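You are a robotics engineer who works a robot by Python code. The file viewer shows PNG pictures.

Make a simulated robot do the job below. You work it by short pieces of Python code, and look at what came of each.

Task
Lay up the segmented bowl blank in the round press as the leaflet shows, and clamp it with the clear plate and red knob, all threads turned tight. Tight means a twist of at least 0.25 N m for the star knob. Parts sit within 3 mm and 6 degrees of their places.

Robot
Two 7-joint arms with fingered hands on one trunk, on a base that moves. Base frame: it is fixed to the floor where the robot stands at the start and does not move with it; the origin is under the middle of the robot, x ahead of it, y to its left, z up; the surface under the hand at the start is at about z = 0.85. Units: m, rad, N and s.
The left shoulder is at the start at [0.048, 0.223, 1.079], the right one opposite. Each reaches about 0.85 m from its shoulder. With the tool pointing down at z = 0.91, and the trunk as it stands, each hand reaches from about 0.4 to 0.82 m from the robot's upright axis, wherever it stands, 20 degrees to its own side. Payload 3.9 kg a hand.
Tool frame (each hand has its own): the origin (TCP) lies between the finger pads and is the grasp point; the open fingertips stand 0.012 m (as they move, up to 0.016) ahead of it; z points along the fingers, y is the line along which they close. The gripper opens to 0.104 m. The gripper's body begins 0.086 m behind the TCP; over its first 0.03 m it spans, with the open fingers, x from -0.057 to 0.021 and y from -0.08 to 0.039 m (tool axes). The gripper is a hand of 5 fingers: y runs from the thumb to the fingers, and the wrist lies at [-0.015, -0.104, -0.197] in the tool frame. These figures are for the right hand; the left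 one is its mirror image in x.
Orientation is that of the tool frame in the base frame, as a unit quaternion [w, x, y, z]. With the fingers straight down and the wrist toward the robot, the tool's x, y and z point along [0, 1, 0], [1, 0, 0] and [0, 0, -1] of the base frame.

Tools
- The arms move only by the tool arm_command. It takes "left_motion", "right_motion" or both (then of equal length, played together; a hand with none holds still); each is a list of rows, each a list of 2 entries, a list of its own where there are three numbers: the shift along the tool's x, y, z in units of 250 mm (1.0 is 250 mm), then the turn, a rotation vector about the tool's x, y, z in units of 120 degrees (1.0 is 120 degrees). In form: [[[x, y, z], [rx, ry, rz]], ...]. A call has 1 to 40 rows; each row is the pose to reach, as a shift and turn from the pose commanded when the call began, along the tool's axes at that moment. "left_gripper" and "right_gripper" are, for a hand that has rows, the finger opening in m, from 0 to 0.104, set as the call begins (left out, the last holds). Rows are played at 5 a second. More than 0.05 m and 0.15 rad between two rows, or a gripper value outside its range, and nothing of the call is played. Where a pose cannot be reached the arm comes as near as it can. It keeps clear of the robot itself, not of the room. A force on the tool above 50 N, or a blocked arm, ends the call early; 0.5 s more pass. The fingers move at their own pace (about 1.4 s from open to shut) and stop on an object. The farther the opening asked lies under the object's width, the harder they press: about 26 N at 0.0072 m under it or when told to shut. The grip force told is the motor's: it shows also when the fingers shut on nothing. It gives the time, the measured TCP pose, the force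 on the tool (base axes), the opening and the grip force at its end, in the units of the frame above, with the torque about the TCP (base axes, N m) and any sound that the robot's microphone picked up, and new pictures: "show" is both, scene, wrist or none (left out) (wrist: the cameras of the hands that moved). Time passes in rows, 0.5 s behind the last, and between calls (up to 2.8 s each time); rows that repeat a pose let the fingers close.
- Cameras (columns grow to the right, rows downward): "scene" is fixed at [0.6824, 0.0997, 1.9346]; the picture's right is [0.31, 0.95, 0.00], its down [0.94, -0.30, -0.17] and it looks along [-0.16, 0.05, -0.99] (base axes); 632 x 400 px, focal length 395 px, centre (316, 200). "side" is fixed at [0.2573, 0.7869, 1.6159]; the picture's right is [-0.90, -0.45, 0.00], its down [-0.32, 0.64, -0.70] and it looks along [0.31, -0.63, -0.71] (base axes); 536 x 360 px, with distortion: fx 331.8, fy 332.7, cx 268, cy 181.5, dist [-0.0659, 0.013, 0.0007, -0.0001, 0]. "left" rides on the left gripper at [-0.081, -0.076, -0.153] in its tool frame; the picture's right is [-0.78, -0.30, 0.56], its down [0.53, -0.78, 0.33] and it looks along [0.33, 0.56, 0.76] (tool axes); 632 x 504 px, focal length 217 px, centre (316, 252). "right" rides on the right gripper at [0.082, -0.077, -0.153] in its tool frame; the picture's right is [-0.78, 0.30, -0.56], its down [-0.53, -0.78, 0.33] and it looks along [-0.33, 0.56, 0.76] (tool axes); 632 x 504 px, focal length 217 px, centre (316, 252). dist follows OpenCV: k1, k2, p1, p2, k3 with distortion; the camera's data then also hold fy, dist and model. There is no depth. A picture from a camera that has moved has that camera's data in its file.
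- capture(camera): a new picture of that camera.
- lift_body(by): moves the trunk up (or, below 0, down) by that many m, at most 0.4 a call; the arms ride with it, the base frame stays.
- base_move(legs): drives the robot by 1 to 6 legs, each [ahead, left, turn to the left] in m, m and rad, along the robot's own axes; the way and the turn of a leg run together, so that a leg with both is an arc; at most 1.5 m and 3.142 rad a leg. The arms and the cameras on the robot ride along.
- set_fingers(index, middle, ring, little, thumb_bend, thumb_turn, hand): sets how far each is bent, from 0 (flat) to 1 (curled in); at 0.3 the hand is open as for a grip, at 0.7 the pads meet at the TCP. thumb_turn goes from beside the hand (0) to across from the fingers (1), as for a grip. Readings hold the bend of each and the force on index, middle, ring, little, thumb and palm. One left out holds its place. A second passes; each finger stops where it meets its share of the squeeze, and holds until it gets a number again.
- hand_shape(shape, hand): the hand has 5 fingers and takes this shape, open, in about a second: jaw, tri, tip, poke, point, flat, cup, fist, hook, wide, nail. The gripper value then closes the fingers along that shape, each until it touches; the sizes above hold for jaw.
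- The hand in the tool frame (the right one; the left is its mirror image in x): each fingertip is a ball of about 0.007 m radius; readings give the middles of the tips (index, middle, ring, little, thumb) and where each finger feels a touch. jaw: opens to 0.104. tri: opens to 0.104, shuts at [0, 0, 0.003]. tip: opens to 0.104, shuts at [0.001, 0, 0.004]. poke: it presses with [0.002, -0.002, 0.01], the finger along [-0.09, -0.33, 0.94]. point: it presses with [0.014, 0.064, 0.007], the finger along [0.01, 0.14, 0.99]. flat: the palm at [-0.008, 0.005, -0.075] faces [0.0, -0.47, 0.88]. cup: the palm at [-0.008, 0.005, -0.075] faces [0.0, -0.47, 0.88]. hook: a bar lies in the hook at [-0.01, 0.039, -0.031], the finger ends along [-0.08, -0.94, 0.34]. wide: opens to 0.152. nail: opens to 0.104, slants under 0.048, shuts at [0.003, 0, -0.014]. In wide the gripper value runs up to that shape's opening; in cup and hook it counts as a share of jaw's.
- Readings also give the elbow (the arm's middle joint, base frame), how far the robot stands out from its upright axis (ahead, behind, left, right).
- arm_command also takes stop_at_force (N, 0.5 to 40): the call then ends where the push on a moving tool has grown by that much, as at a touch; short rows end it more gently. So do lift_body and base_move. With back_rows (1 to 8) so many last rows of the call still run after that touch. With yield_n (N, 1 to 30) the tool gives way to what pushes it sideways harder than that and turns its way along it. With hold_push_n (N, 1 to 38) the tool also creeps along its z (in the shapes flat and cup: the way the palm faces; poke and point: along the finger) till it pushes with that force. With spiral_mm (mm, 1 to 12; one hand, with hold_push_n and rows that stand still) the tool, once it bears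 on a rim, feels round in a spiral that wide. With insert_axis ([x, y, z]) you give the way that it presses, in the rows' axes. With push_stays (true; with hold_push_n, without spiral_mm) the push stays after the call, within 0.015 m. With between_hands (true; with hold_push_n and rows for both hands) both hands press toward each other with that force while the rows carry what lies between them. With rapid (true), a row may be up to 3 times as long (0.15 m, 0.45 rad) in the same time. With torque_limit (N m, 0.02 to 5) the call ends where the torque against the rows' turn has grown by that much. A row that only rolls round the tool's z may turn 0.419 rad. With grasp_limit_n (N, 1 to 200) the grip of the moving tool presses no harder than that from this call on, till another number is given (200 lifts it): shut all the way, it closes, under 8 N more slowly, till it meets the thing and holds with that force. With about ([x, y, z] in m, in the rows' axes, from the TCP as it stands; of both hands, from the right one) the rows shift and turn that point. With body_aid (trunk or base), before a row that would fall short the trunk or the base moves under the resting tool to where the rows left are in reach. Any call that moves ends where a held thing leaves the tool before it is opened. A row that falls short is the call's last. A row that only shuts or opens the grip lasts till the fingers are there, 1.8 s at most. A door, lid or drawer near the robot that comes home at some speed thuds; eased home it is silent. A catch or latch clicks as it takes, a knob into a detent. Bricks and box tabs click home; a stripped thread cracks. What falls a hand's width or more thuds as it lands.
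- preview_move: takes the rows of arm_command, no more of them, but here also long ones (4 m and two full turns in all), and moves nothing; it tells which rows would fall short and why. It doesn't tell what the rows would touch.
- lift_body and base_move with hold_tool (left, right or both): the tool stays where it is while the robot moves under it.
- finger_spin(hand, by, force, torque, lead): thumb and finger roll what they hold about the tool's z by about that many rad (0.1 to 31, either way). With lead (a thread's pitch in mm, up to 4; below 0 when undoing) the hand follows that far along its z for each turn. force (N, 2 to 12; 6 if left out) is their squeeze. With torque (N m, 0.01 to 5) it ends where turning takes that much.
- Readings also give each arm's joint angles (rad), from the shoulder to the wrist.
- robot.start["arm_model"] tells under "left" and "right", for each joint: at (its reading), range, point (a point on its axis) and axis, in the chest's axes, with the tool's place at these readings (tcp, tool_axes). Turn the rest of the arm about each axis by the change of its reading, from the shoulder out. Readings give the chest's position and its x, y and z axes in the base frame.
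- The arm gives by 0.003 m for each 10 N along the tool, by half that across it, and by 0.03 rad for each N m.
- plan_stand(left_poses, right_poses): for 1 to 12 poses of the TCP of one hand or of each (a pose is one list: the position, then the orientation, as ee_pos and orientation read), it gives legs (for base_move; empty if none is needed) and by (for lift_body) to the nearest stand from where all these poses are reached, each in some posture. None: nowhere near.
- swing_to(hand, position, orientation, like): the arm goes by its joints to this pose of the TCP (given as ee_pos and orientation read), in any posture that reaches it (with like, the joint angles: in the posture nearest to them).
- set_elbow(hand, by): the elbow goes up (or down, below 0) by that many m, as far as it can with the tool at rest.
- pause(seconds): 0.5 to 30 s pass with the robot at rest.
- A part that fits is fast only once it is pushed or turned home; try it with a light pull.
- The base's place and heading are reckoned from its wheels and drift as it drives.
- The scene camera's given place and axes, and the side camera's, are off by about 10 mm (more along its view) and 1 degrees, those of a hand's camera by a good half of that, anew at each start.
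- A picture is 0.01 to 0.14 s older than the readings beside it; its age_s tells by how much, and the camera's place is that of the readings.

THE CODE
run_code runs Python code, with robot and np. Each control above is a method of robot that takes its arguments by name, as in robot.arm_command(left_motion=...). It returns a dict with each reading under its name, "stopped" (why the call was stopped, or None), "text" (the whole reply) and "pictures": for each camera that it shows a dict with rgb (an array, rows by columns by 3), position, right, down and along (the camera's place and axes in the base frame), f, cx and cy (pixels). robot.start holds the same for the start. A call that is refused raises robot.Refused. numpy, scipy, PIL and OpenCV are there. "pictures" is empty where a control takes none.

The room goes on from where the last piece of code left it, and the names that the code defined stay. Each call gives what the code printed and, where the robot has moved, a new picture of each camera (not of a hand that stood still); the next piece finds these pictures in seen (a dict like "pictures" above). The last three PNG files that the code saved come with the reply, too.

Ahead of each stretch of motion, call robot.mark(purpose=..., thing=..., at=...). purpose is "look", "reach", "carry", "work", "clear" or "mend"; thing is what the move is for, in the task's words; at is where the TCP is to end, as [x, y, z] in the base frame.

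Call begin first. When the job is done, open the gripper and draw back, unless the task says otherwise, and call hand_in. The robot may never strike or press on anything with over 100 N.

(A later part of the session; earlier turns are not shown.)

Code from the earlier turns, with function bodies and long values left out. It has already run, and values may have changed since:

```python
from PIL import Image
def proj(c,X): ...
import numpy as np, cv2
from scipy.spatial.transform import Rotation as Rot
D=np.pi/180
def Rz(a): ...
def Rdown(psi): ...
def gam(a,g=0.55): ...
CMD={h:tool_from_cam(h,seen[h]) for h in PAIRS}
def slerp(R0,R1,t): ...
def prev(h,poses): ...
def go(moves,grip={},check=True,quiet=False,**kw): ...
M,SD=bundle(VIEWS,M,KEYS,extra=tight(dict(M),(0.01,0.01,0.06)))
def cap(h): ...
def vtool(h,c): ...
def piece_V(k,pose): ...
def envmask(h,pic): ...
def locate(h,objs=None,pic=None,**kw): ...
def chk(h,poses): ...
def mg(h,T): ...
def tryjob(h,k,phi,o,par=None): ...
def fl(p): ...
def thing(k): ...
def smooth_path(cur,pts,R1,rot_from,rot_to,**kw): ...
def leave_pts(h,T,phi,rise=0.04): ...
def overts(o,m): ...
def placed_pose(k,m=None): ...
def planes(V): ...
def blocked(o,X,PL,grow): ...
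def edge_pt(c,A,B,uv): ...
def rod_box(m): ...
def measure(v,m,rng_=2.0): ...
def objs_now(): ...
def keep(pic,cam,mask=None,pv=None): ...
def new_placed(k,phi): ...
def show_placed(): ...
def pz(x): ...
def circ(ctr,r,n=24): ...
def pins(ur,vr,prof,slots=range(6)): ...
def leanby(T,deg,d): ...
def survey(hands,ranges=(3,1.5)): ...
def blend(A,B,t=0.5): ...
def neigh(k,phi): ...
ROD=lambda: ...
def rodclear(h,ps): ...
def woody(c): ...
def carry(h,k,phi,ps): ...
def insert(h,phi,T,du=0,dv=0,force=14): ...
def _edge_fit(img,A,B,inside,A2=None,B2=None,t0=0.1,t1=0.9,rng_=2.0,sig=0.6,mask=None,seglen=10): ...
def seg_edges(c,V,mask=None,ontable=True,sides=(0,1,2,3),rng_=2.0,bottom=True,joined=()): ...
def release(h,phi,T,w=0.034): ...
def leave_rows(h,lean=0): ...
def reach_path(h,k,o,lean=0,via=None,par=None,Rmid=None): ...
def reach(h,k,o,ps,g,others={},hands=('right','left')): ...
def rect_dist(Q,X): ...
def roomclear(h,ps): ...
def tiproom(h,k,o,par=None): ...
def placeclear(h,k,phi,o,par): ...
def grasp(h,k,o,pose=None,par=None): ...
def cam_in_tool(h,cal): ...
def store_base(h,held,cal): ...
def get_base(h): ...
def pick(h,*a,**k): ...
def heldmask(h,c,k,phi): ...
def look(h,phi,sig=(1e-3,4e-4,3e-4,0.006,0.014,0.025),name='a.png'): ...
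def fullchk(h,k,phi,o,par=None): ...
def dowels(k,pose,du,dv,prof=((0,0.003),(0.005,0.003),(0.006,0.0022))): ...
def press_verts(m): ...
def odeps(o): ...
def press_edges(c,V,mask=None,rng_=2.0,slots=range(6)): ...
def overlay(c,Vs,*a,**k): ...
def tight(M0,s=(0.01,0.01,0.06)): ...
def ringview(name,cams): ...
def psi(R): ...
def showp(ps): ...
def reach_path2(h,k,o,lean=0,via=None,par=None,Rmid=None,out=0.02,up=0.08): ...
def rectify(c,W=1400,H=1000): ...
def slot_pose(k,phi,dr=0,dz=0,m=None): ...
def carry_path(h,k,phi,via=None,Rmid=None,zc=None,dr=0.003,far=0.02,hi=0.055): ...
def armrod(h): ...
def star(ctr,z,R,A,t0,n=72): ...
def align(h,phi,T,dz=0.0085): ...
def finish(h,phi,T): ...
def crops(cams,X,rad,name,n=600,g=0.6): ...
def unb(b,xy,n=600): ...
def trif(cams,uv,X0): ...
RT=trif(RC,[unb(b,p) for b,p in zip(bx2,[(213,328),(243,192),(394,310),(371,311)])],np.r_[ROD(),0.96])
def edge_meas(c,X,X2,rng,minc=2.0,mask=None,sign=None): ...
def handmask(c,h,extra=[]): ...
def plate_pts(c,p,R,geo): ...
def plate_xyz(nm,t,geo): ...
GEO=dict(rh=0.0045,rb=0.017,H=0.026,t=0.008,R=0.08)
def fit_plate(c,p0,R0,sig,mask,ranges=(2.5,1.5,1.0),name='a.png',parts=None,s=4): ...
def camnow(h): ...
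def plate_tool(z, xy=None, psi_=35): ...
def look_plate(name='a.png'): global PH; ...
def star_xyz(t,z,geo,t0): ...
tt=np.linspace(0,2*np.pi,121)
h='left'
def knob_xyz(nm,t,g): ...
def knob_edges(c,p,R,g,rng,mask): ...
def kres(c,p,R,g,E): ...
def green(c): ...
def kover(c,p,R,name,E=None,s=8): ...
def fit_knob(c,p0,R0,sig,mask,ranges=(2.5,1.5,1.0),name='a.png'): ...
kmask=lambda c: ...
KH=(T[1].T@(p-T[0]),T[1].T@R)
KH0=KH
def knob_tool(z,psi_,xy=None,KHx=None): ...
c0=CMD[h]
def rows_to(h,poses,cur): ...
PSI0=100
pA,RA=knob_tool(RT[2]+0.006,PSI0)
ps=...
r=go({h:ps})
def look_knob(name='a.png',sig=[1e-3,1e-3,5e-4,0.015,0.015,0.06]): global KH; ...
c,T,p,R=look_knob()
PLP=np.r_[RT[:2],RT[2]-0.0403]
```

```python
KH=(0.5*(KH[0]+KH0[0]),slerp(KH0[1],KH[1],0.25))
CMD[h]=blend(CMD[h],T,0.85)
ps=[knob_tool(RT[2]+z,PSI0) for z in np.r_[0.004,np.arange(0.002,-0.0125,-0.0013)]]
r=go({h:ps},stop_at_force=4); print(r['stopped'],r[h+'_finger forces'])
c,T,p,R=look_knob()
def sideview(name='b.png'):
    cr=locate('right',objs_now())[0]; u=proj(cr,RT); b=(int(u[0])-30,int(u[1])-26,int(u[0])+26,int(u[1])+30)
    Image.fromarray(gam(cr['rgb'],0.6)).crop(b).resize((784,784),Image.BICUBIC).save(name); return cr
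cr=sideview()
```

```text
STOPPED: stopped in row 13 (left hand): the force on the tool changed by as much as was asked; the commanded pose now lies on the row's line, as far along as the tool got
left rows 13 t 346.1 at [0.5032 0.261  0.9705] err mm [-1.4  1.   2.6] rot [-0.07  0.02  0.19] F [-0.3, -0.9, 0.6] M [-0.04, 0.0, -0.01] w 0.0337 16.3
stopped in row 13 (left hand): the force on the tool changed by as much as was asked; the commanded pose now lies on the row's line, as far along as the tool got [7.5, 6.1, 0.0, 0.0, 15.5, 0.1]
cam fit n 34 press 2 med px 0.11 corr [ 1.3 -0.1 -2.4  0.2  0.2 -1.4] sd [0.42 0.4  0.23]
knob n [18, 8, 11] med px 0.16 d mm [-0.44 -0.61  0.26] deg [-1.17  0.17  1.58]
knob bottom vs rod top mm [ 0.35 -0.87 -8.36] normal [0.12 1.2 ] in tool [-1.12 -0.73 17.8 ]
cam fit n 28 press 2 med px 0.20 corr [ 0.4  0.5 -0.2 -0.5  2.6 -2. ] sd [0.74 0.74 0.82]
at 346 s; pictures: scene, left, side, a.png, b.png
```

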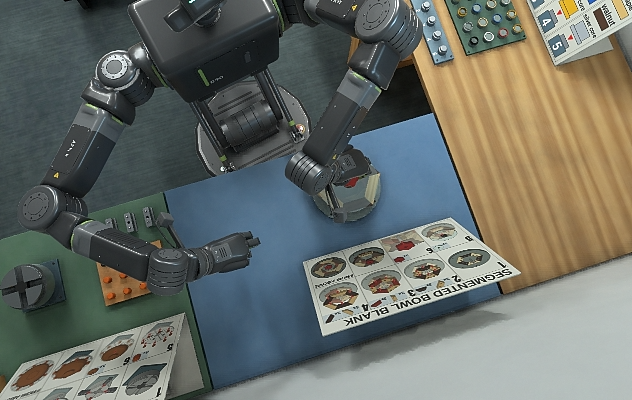

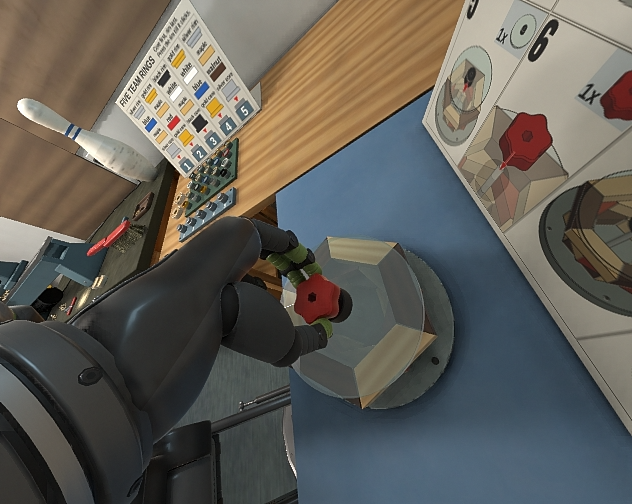

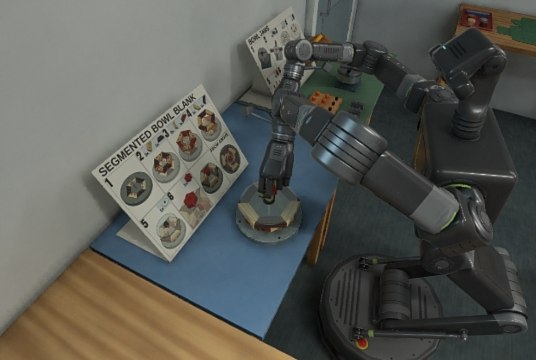

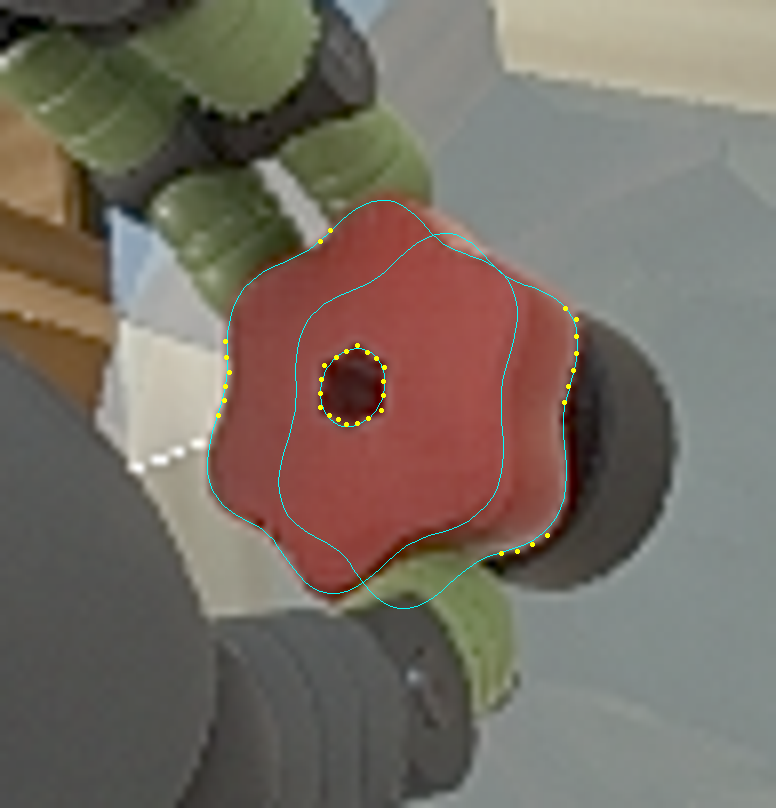

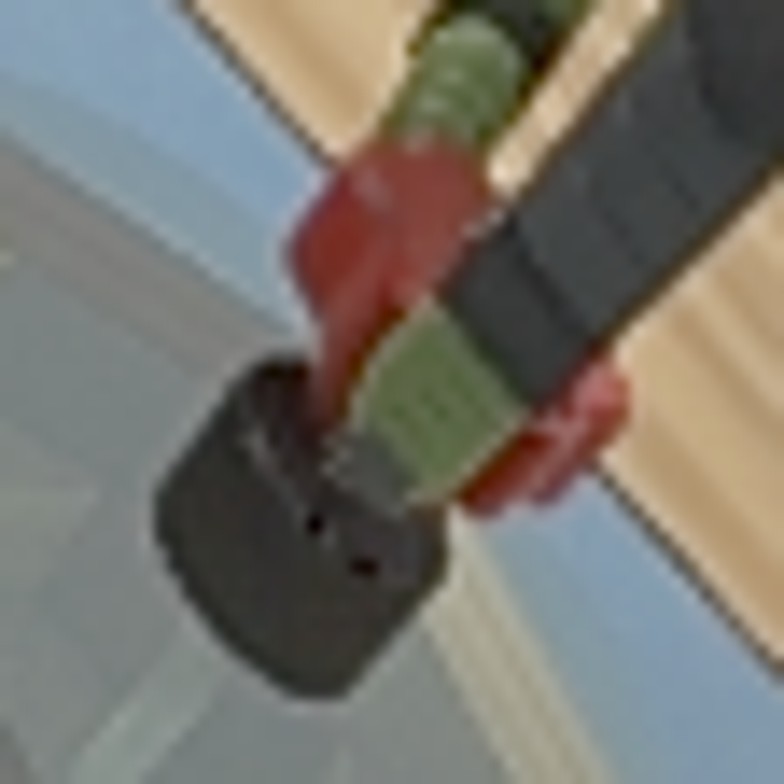

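```python
def turn_poses(cur,deg,piv,dz=0.0,step=8.4,ramp=True):
    p0,R0=cur; a=p0+R0@piv
    n=int(np.ceil(abs(deg)/step))+(2 if ramp else 0); w=np.ones(n)
    if ramp and n>4: w[0]=w[-1]=0.3; w[1]=w[-2]=0.7
    f=np.cumsum(w)/w.sum()
    return [(a+Rz(deg*D*x)@(p0-a)+[0,0,dz*x],Rz(deg*D*x)@R0) for x in f]
PIV=np.r_[0.5*(KH[0][:2]+KH0[0][:2]),0.018]; print(PIV)
robot.mark(purpose='work',thing='red star knob',at=fl(T[0]))
ps=turn_poses(CMD[h],-240,PIV)
z_before=p[2]
r=go({h:ps},hold_push_n=4,torque_limit=0.25); print(r['text'])
c,T,p,R=look_knob(); cr=sideview(); print('sank mm',(z_before-p[2])*1e3)
```

```text
[-0.0014 -0.0004  0.018 ]
left rows 31 t 352.9 at [0.5067 0.2584 0.9689] err mm [ 1.3 -1.4 -1.6] rot [-0.34 -0.44 -0.04] F [4.0, -0.8, 2.8] M [0.03, -0.06, 0.05] w 0.0342 16.1
time_s: 352.9
left_ee_pos: [0.507, 0.257, 0.9701]
left_orientation: [0.003, 0.907, -0.421, -0.001]
left_ft_force: [4.0, -0.8, 2.8]
left_moment: [0.03, -0.06, 0.05]
left_grip_width: 0.0342
left_gripper_force: 16.1
left_shape: tri
left_bend: [0.57, 0.58, 1.0, 1.0, 0.56, 1.0]
left_finger forces: [7.2, 6.9, 0.0, 0.0, 15.9, 0.1]
left_fingertips: [[-0.0084, 0.0244, 0.0033], [0.0089, 0.0229, 0.0037], [0.0242, -0.0043, -0.0666], [0.0374, -0.0066, -0.0702], [0.0003, -0.0246, 0.0029]]
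left_touch: [[-0.0078, 0.0193, 0.0031], [0.0078, 0.0176, 0.0021], -, -, [-0.0007, -0.0211, 0.0031]]
left_joint angles: [1.843, 0.48, -1.484, 1.225, 2.288, -1.899, -1.716]
left_elbow: [0.3309, 0.4563, 1.1144]
right_ee_pos: [0.5844, -0.0527, 0.9611]
right_orientation: [0.001, -0.043, 0.999, 0.002]
right_ft_force: [0.8, 0.0, -0.4]
right_moment: [0.05, 0.0, 0.02]
right_grip_width: 0.0462
right_gripper_force: 0.1
right_shape: tri
right_bend: [0.52, 0.52, 0.95, 0.96, 0.52, 1.0]
right_finger forces: [0.0, 0.0, 0.0, 0.0, 0.0, 0.0]
right_fingertips: [[0.0093, 0.0296, 0.0035], [-0.009, 0.0297, 0.0042], [-0.0247, -0.007, -0.0562], [-0.0366, -0.0077, -0.0623], [0.001, -0.031, 0.0026]]
right_joint angles: [1.77, 0.935, -1.381, 1.641, 2.056, -1.318, -0.747]
right_elbow: [0.41, -0.3783, 1.0918]
left joints allow a turn about the tool's z of: [1.222, -4.887]
trunk travel left (down, up): [-0.194, 0.197]
robot x, y, heading: [0.0603, 0.0389, 0.199]
stands out: [0.643, 0.416, 0.426, 0.548]
chest position: [0.074, 0.0392, 1.0768]
chest axes: [[0.9701, 0.1967, -0.142], [-0.1986, 0.9801, 0.0009], [0.1393, 0.0273, 0.9899]]
cam fit n 37 press 4 med px 0.14 corr [-1.   0.4 -1.5  2.6 -0.4 -5.9] sd [0.38 0.36 0.22]
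knob n [18, 9, 10] med px 0.20 d mm [-0.29  0.73  0.02] deg [1.48 0.09 0.61]
knob bottom vs rod top mm [ 0.19  0.25 -9.44] normal [-1.17 -1.63] in tool [-1.86 -0.98 17.78]
cam fit n 34 press 2 med px 0.17 corr [ 0.5  1.  -0.7  0.1  1.8 -1.4] sd [0.73 0.7  0.79]
sank mm 1.0824312235748756
at 353 s; pictures: scene, left, side, a.png, b.png
```

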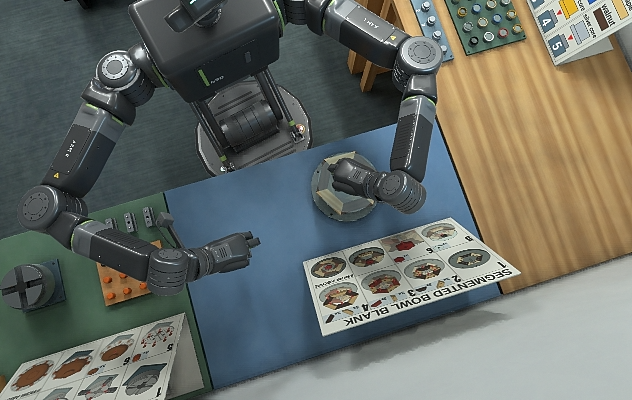

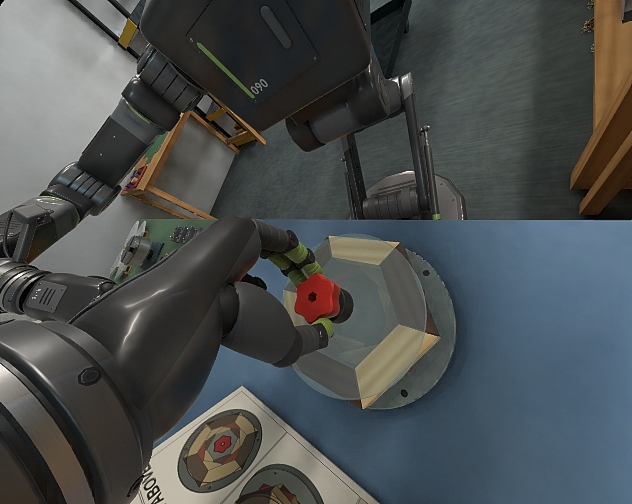

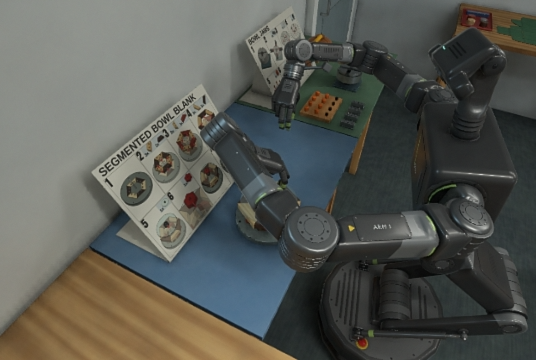

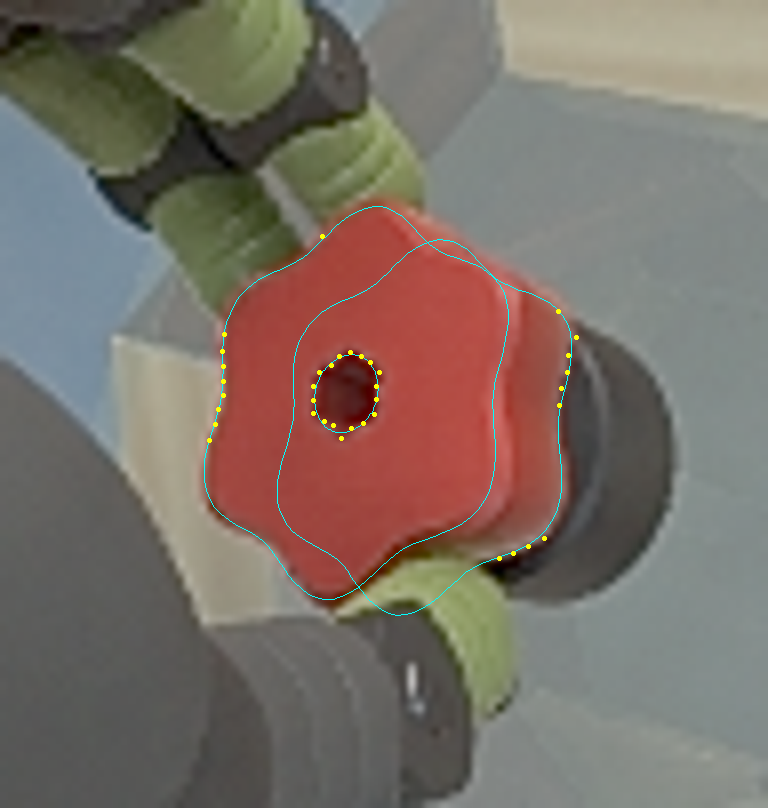

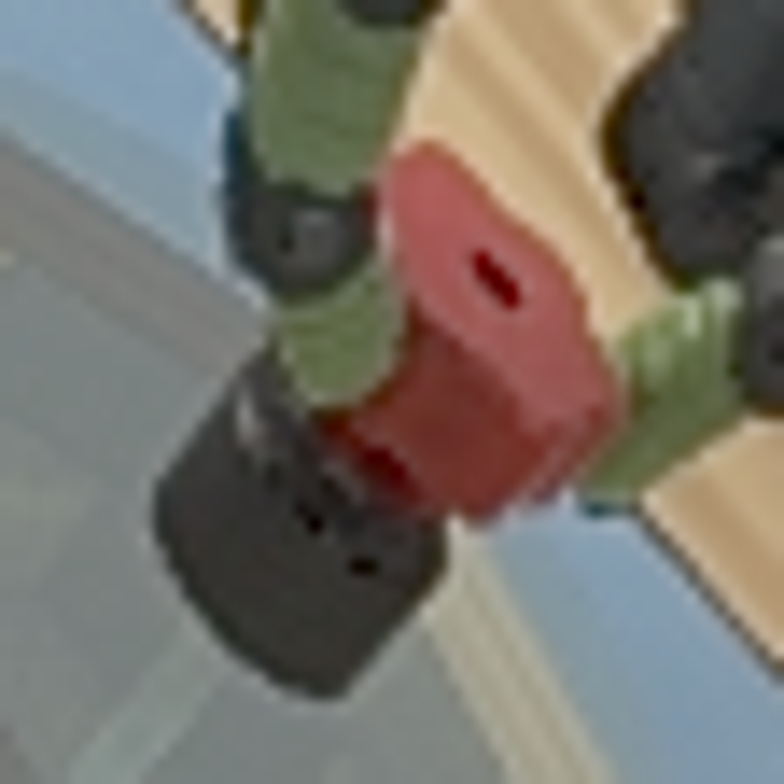

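```python
KZ=[z_before-RT[2],p[2]-RT[2]]; KPOSE=(p,R)
def back(T,deg=240,w=0.058):
    # open and roll back, ending centred on the rod with the TCP 18 mm above the knob's foot
    CMD[h]=blend(CMD[h],T,0.7); c0=CMD[h]
    a1=psi(c0[1])+deg; a1=np.degrees(np.arctan2(c0[1][1,1],c0[1][0,1]))+deg
    R1=Rdown(a1*D); p1=np.r_[RT[:2],KPOSE[0][2]+0.0185]-R1@[-0.001,0,0]
    n=int(np.ceil(deg/21))+2; wv=np.ones(n); wv[0]=wv[-1]=0.3; wv[1]=wv[-2]=0.7; f=np.cumsum(wv)/wv.sum()
    ps=[c0,c0]+[(c0[0]+(p1-c0[0])*x,Rz(deg*D*x)@c0[1]) for x in f]; ps+=[ps[-1]]
    r=go({h:ps},{h:w}); print(r[h+'_finger forces']); return r
def free_knob(name='a.png'):
    global KPOSE
    c,v=locate(h,objs_now()); T=vtool(h,c)
    Rk=Rz(np.arctan2(KPOSE[1][1,0],KPOSE[1][0,0]))
    p,R=fit_knob(c,np.r_[RT[:2],KPOSE[0][2]],Rk,[3e-4,3e-4,2e-3,0.008,0.008,0.1],kmask(c),name=name); KPOSE=(p,R)
    q=T[1].T@(p-T[0]); va=(np.degrees(np.arctan2(R[1,0],R[0,0]))+30-np.degrees(np.arctan2(T[1][1,1],T[1][0,1]))+30)%60-30
    print('knob foot vs rod top mm',((p-RT)*1e3).round(2),'in tool',(q*1e3).round(1),'hollow off deg %.1f'%va,'psi',psi(T[1])); return c,T,va
r=back(T)
c,T,va=free_knob(); cr=sideview()
```

```text
left rows 17 t 358.4 at [0.505  0.2609 0.9702] err mm [-0.3  0.8 -1. ] rot [ 0.24 -0.09 -0.36] F [-0.2, 0.1, -0.1] M [-0.01, -0.02, 0.01] w 0.0571 0.1
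[0.1, 0.1, 0.0, 0.0, 0.0, 0.0]
cam fit n 31 press 0 med px 0.13 corr [ 0.4  0.2 -0.7 -0.5 -1.8 -3.5] sd [0.5  0.47 0.24]
knob n [18, 22, 14] med px 0.13 d mm [ 0.57 -0.54  0.45] deg [-0.14  0.13  0.63]
knob foot vs rod top mm [ 0.57 -0.54 -8.99] in tool [-1.4 -1.  17.3] hollow off deg 3.2 psi 100
cam fit n 25 press 2 med px 0.15 corr [ 0.6  0.2 -0.1 -0.6  2.9 -3.6] sd [0.75 0.77 0.83]
at 358 s; pictures: scene, left, side, a.png, b.png
```

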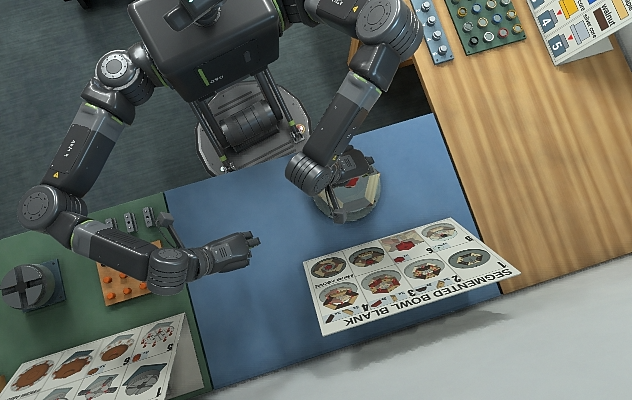

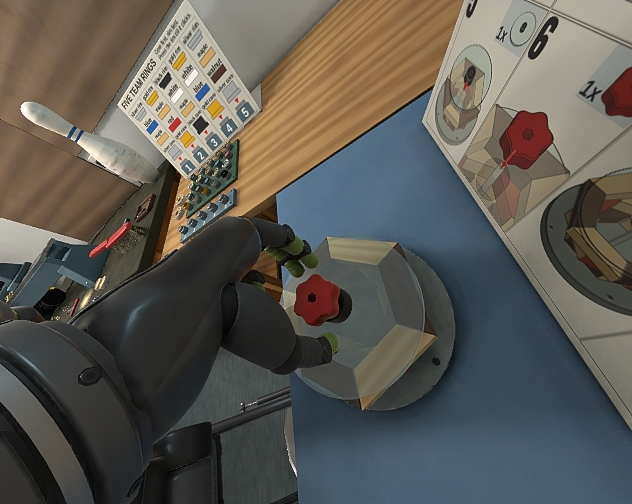

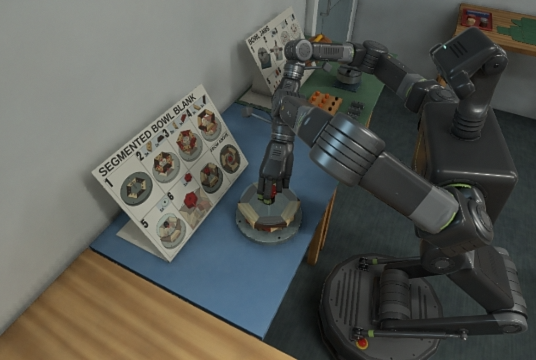

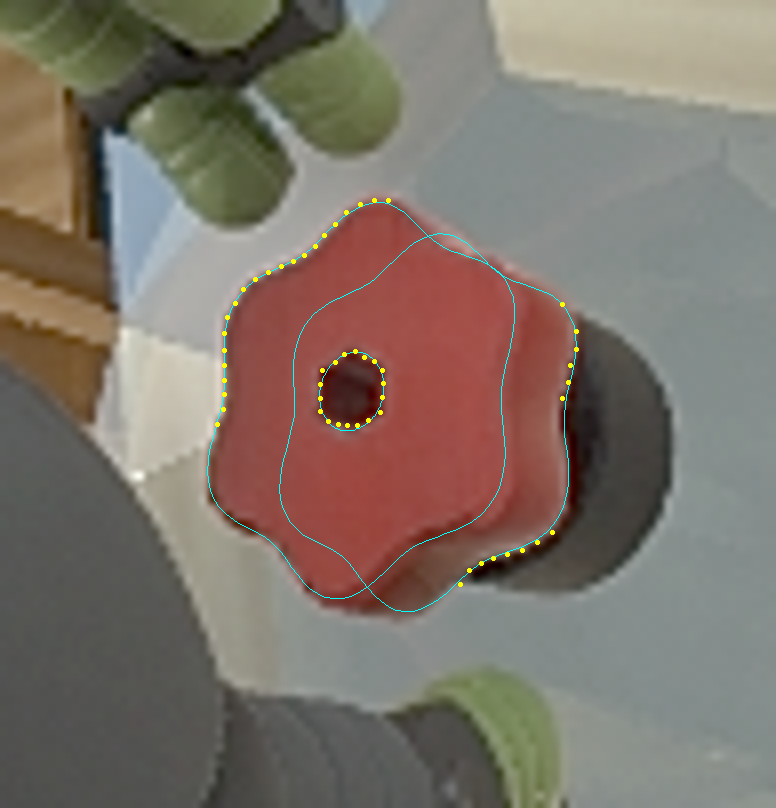

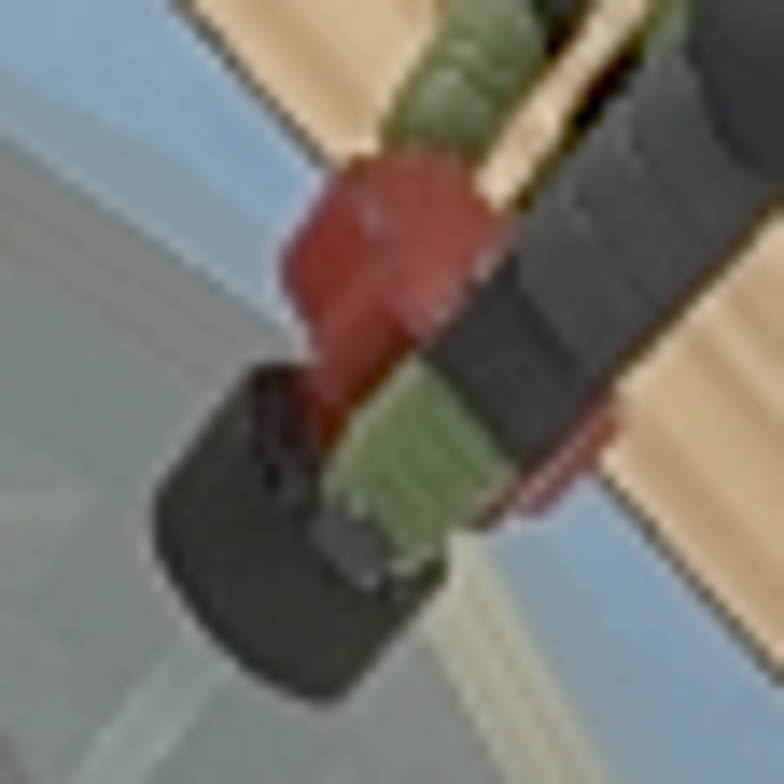

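```python
def stroke(T,va,deg=240,step=13,tl=0.2,push=3):
    c0=CMD[h]; q=T[1].T@(KPOSE[0]-T[0])
    sh=T[1]@np.r_[(q[:2]-[-0.001,-0.0003])*0.7,0]; sh[2]=(KPOSE[0][2]+0.018-T[0][2])*0.7
    c1=(c0[0]+sh,Rz(np.clip(va-1.5,-8,8)*D)@c0[1])
    ps=[c1]*4+turn_poses(c1,-deg,np.array([-0.0012,-0.0004,0.018]),step=step)
    r=go({h:ps},{h:0.0},hold_push_n=push,torque_limit=tl); print(r[h+'_finger forces'],r['stopped'])
    c,v=locate(h,objs_now()); T=vtool(h,c); return r,c,T
r,c,T=stroke(T,va)
p,R=fit_knob(c,T[0]+T[1]@KH[0],T[1]@KH[1],[1e-3,1e-3,1e-3,0.015,0.015,0.08],kmask(c),name='a.png'); KPOSE=(p,R); print('foot',((p-RT)*1e3).round(2))
if not r['stopped']:
    r=back(T); c,T,va=free_knob(); cr=sideview()
```

```text
left rows 25 t 363.8 at [0.5058 0.2599 0.9677] err mm [-1.7  1.3 -4. ] rot [-0.43 -0.12 -0.17] F [-0.6, 0.6, 3.7] M [0.01, 0.02, 0.01] w 0.0345 16.1
[7.6, 6.4, 0.0, 0.0, 13.2, 0.0] None
cam fit n 36 press 4 med px 0.14 corr [ -1.3  -0.5  -0.3  -5.3  -3.8 -13.6] sd [0.39 0.34 0.22]
knob n [18, 7, 11] med px 0.12 d mm [ 0.62 -0.42  1.47] deg [-0.95 -0.5   2.15]
foot [ 0.38  0.22 -9.71]
left rows 17 t 368.9 at [0.5058 0.2601 0.968 ] err mm [ 0.4  0.1 -2.9] rot [ 0.74 -0.07 -0.55] F [-0.2, -0.5, 0.8] M [0.02, 0.02, 0.01] w 0.0574 0.1
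[0.0, 0.1, 0.0, 0.0, 0.0, 0.0]
cam fit n 35 press 2 med px 0.10 corr [-0.2  0.1 -1.6  0.4 -1.2  1.7] sd [0.42 0.4  0.23]
knob n [18, 20, 14] med px 0.14 d mm [ 0.54 -0.7   0.05] deg [-0.2   0.41 -0.9 ]
knob foot vs rod top mm [ 0.54 -0.7  -9.66] in tool [-0.9 -0.4 17. ] hollow off deg 4.5 psi 102
cam fit n 27 press 2 med px 0.16 corr [ 0.3  0.6 -0.3 -0.2  2.2 -1.8] sd [0.74 0.74 0.82]
at 369 s; pictures: scene, side, a.png, b.png
```

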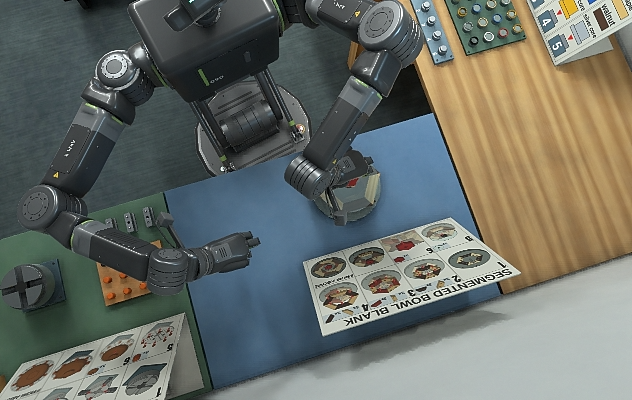

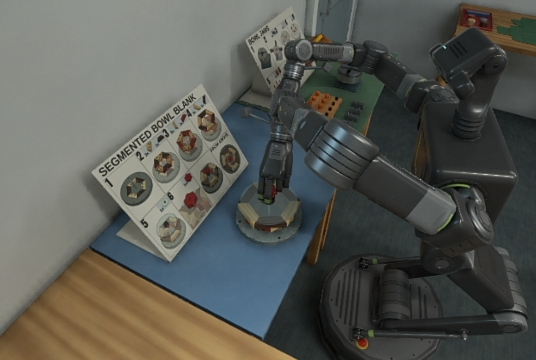

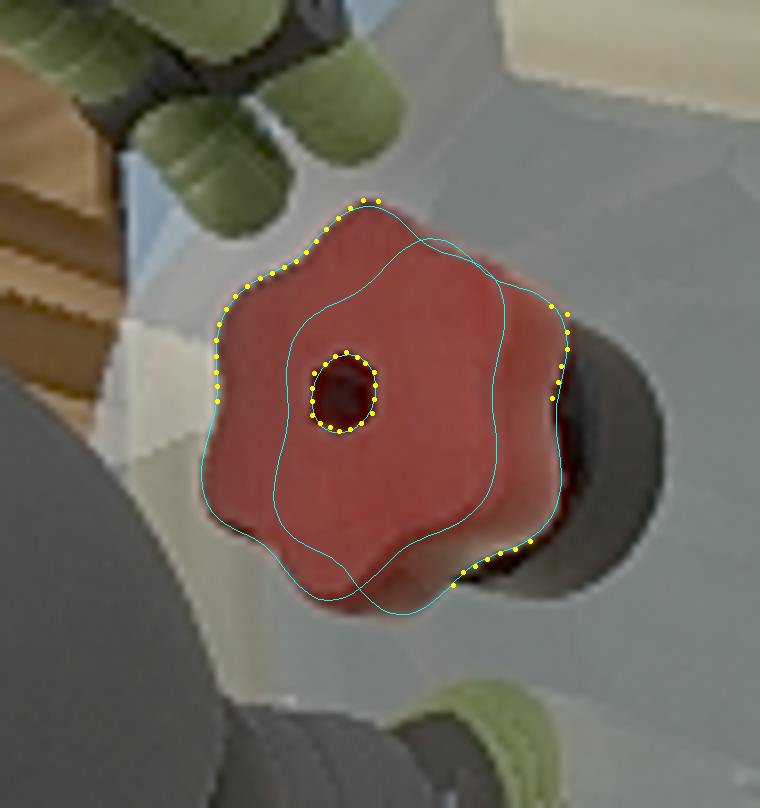

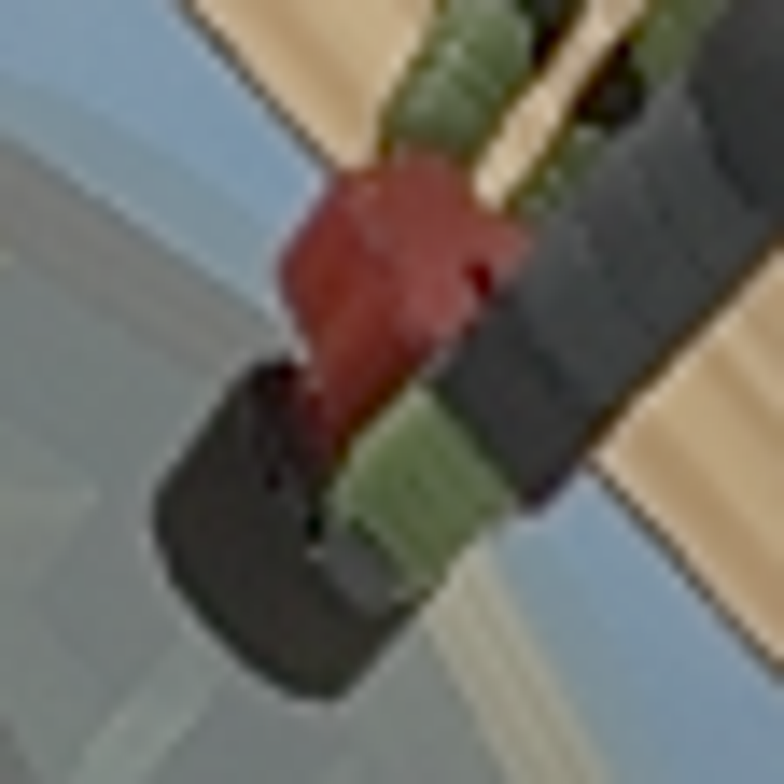

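```python
for i in range(3):
    r,c,T=stroke(T,va-2)
    p,R=fit_knob(c,T[0]+T[1]@KH[0],T[1]@KH[1],[1e-3,1e-3,1e-3,0.015,0.015,0.08],kmask(c),name='a.png'); KPOSE=(p,R); print('foot',((p-RT)*1e3).round(2))
    if r['stopped']: break
    r=back(T); c,T,va=free_knob()
    if r['stopped'] or abs(va)>12: break
cr=sideview()
```

```text
left rows 25 t 374.3 at [0.5063 0.2576 0.9685] err mm [-0.7 -1.6 -3.1] rot [ 0.03 -0.03 -0.27] F [-1.8, 1.1, 3.3] M [-0.01, 0.06, 0.04] w 0.0332 16.0
[9.2, 5.9, 0.1, 0.1, 14.3, 0.0] None
cam fit n 37 press 4 med px 0.12 corr [  0.5  -0.9  -0.6  -6.6  -3.4 -14.6] sd [0.37 0.34 0.23]
knob n [18, 9, 11] med px 0.19 d mm [0.72 0.09 0.17] deg [-0.18  0.21  5.03]
foot [  0.24   0.19 -10.92]
left rows 17 t 379.9 at [0.5057 0.2604 0.9683] err mm [ 0.3  0.4 -1.4] rot [ 0.66 -0.18 -0.97] F [-0.6, 0.1, 0.1] M [-0.01, -0.02, -0.01] w 0.0576 0.0
[0.0, 0.0, 0.0, 0.0, 0.0, 0.0]
cam fit n 32 press 0 med px 0.09 corr [ 0.1 -0.6 -1.1 -0.2 -1.1 -3.9] sd [0.49 0.45 0.24]
knob n [18, 20, 14] med px 0.13 d mm [ 0.06 -0.49 -0.11] deg [ 0.06  0.14 -2.11]
knob foot vs rod top mm [  0.06  -0.49 -11.04] in tool [ 0.2 -1.  18.2] hollow off deg 6.4 psi 103
left rows 25 t 385.4 at [0.5057 0.2595 0.9662] err mm [-0.8  0.8 -3.4] rot [ 0.1  -0.06 -1.19] F [-3.9, -0.7, 2.7] M [-0.06, 0.05, 0.08] w 0.0321 15.9
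[9.4, 8.4, 0.0, 0.0, 13.8, 0.1] None
cam fit n 34 press 4 med px 0.11 corr [-1.3 -0.4  0.3 -4.9 -1.9 -7.1] sd [0.38 0.33 0.23]
knob n [18, 7, 11] med px 0.12 d mm [ 0.63 -0.12  1.69] deg [-1.27  0.25  2.91]
foot [  0.13  -0.02 -11.5 ]
left rows 17 t 390.9 at [0.5056 0.2613 0.9671] err mm [ 0.2  1.3 -2. ] rot [ 0.43  0.05 -0.  ] F [0.0, 0.0, -0.3] M [0.0, 0.01, 0.01] w 0.0583 0.0
[0.0, 0.0, 0.0, 0.1, 0.0, 0.0]
cam fit n 33 press 0 med px 0.14 corr [ 0.5  0.7 -1.7  1.3  2.   3.4] sd [0.49 0.45 0.24]
knob n [18, 19, 15] med px 0.20 d mm [ 0.67 -0.7   0.09] deg [-0.48 -0.    0.21]
knob foot vs rod top mm [  0.67  -0.7  -11.41] in tool [-0.  -0.8 17. ] hollow off deg 5.9 psi 106
left rows 25 t 396.2 at [0.5069 0.2602 0.9662] err mm [ 0.2  1.5 -3.6] rot [-0.01 -0.21  0.21] F [-2.2, -0.2, 3.3] M [-0.06, 0.02, 0.07] w 0.0337 16.3
[8.3, 7.0, 0.0, 0.0, 13.2, 0.0] None
cam fit n 36 press 4 med px 0.14 corr [ -1.4  -0.8  -0.4  -4.   -1.9 -12.6] sd [0.38 0.33 0.24]
knob n [18, 8, 11] med px 0.21 d mm [-0.09 -0.32  0.73] deg [0.03 0.19 6.39]
foot [  0.1    0.89 -11.88]
left rows 17 t 401.4 at [0.5054 0.2596 0.9674] err mm [ 0.  -0.3 -1.4] rot [ 0.39 -0.17 -0.86] F [0.7, -0.2, 0.3] M [0.04, -0.03, -0.02] w 0.0571 0.0
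[0.0, 0.1, 0.1, 0.1, 0.0, 0.0]
cam fit n 33 press 2 med px 0.11 corr [ 0.8  0.  -0.4 -0.6 -2.2 -0.9] sd [0.43 0.38 0.25]
knob n [18, 21, 15] med px 0.22 d mm [ 0.69 -0.66 -0.4 ] deg [-0.43 -0.28 -1.53]
knob foot vs rod top mm [  0.69  -0.66 -12.27] in tool [-1.1 -0.4 17.5] hollow off deg 8.2 psi 108
cam fit n 25 press 2 med px 0.11 corr [ 0.7  0.3  0.2 -1.2  2.4 -3. ] sd [0.75 0.78 0.84]
at 401 s; pictures: scene, left, side, a.png, b.png
```

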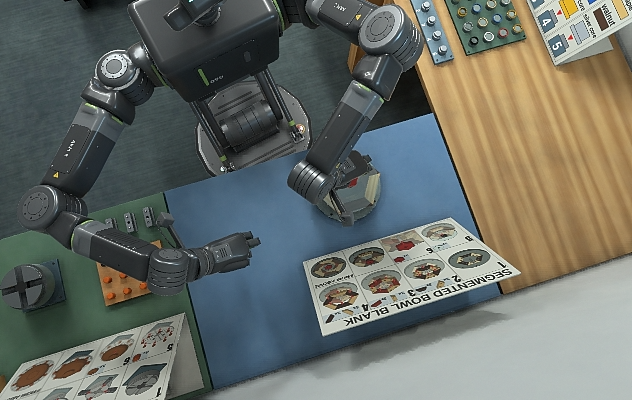

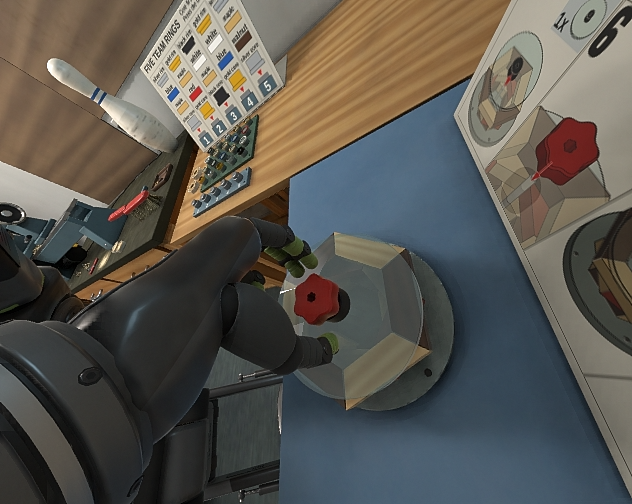

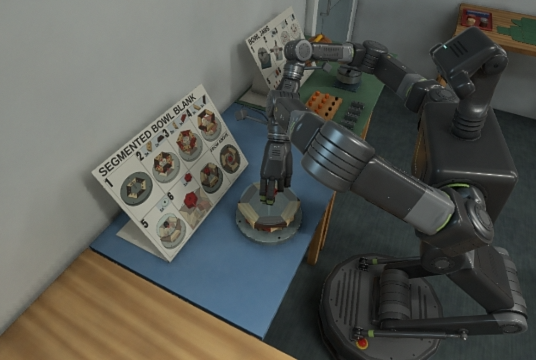

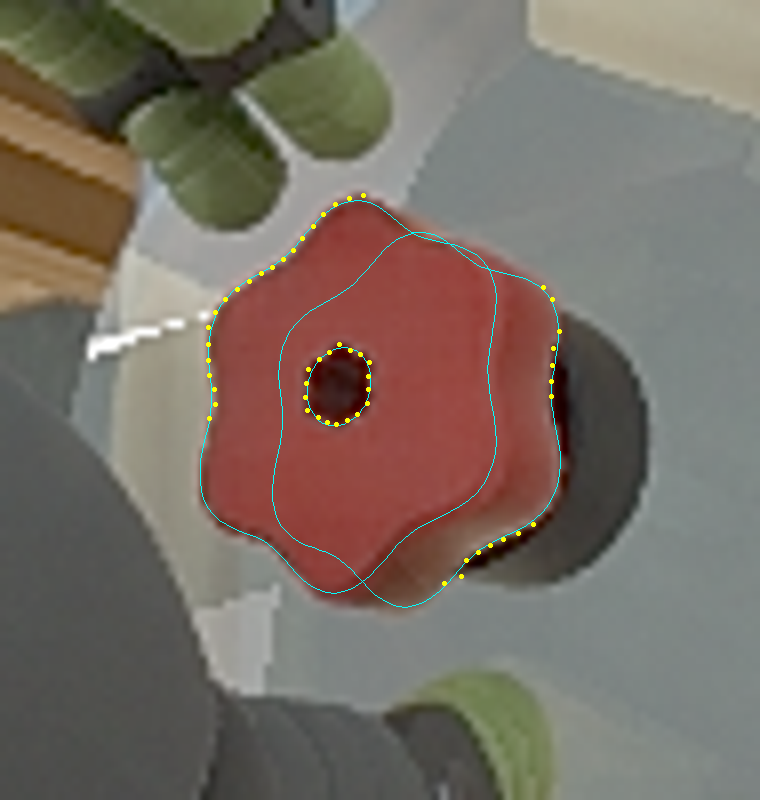

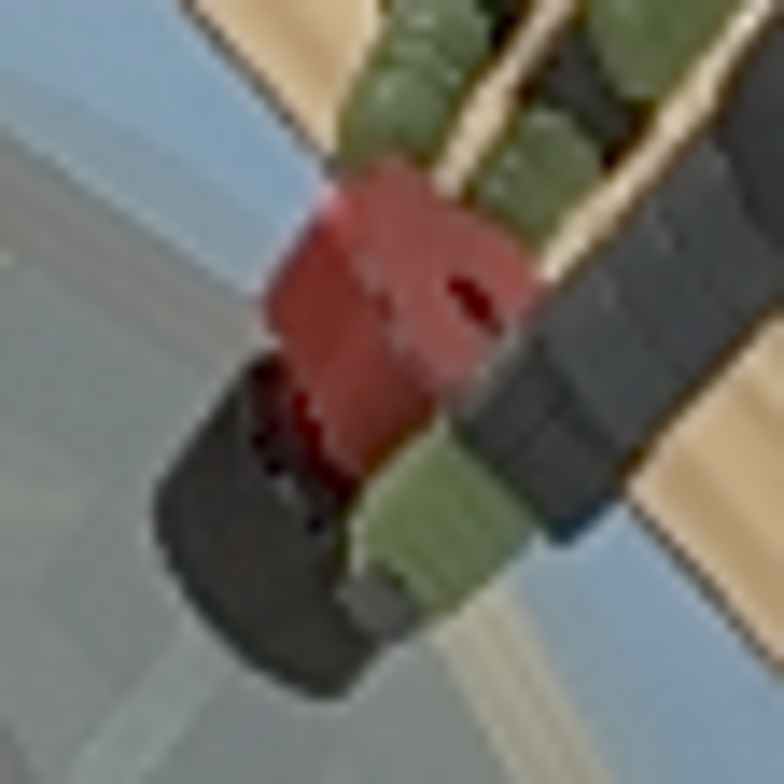

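```python
for i in range(3):
    r,c,T=stroke(T,va-1,step=10 if i==0 else 8.4,tl=0.17)
    p,R=fit_knob(c,T[0]+T[1]@KH[0],T[1]@KH[1],[1e-3,1e-3,1e-3,0.015,0.015,0.12],kmask(c),name='a.png'); KPOSE=(p,R); print('foot',((p-RT)*1e3).round(2),'psi',psi(T[1]))
    if r['stopped']: print(r['text']); break
    r=back(T); c,T,va=free_knob()
    if r['stopped'] or abs(va)>12: break
cr=sideview()
```

```text
left rows 30 t 407.8 at [0.5064 0.2589 0.9657] err mm [-1.1 -0.5 -3.4] rot [-0.27  0.24 -0.98] F [-0.6, 0.8, 4.4] M [-0.02, 0.03, 0.06] w 0.0345 15.8
[7.9, 6.4, 0.0, 0.1, 14.0, 0.0] None
cam fit n 39 press 4 med px 0.13 corr [-0.7 -0.2  0.3 -5.3  0.8 -5.9] sd [0.37 0.32 0.2 ]
knob n [18, 8, 12] med px 0.23 d mm [ 0.28 -0.33  0.6 ] deg [-1.13 -0.6   3.94]
foot [  0.05  -0.02 -13.73] psi -126
left rows 17 t 412.9 at [0.5049 0.2597 0.9649] err mm [-0.6 -0.2 -2. ] rot [ 0.41 -0.12 -0.11] F [-0.4, 0.9, 0.1] M [0.01, -0.02, -0.01] w 0.059 0.1
[0.1, 0.0, 0.0, 0.0, 0.0, 0.1]
cam fit n 31 press 0 med px 0.13 corr [ 0.8 -0.5 -1.   0.8  0.8 -1.2] sd [0.49 0.47 0.25]
knob n [18, 19, 13] med px 0.16 d mm [ 0.22 -0.65  0.26] deg [-0.54  0.1  -1.24]
knob foot vs rod top mm [  0.22  -0.65 -13.46] in tool [-0.  -0.8 16.6] hollow off deg 5.3 psi 114
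left rows 35 t 420.4 at [0.5189 0.2533 0.9615] err mm [11.9 -5.6 -6.3] rot [-0.09 -1.42  1.54] F [32.8, -9.8, 2.1] M [-0.06, 0.02, 0.65] w 0.023 16.6
[22.6, 10.5, 0.0, 0.1, 11.9, 0.1] None
cam fit n 41 press 4 med px 0.14 corr [-0.5 -0.8 -0.9 -6.2 -3.4 -5.7] sd [0.34 0.29 0.17]
knob n [0, 2, 4] med px 0.28 d mm [ 0.81  0.71 -0.16] deg [-0.1   0.08 -5.32]
foot [ 13.31  -4.36 -17.33] psi -121
left rows 17 t 423.3 at [0.5235 0.2492 0.9631] err mm [ 18.  -10.5  -0.2] rot [ -1.39   0.31 120.14] F [0.1, 0.3, 1.1] M [-0.01, 0.0, 0.02] w 0.0582 0.0
  >> left hand out of reach, approached as far as the arm can: row 1 (row 1: the arm can't take that pose from this posture; short by 0.0 m and 0.052 rad)
[0.0, 0.1, 0.0, 0.0, 0.0, 0.1]
cam fit n 43 press 4 med px 0.10 corr [-0.4 -0.7 -0.2 -2.1  0.9 -0.1] sd [0.33 0.3  0.16]
knob n [18, 33, 15] med px 0.16 d mm [-0.48  1.37  5.43] deg [ 0.88 -0.22 -6.39]
knob foot vs rod top mm [ -0.48   1.37 -11.91] in tool [-21.9  -1.7  12.4] hollow off deg -9.3 psi -121
left hand would fall short: row 16, 17, 18, 19, 20, 21, 22, 23, 24, 25, 26, 27, 28, 29, 30, 31, 32, 33, 34, 35 (row 16: joint 6, 7 at its end (1 is at the shoulder); short by 0.001 m and 0.07 rad; another posture of the arm reaches the last pose; with body_aid the robot looks for a place from which the rows are in reach)
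left fingertips at the last pose, as now bent (base frame): [[0.54, 0.23, 0.96], [0.543, 0.247, 0.96], [0.502, 0.27, 1.019], [0.502, 0.282, 1.025], [0.47, 0.251, 0.959]]
Traceback (most recent call last):
  File "code154", line 2, in <module>
    r,c,T=stroke(T,va-1,step=10 if i==0 else 8.4,tl=0.17)
          ~~~~~~^^^^^^^^^^^^^^^^^^^^^^^^^^^^^^^^^^^^^^^^^
  File "code152", line 6, in stroke
    r=go({h:ps},{h:0.0},hold_push_n=push,torque_limit=tl); print(r[h+'_finger forces'],r['stopped'])
  File "code21", line 51, in go
    if not t.startswith('every row'): print(t); raise RuntimeError('not in reach')
                                                ^^^^^^^^^^^^^^^^^^^^^^^^^^^^^^^^^^
RuntimeError: not in reach
at 423 s; pictures: scene, left, side, a.png
```

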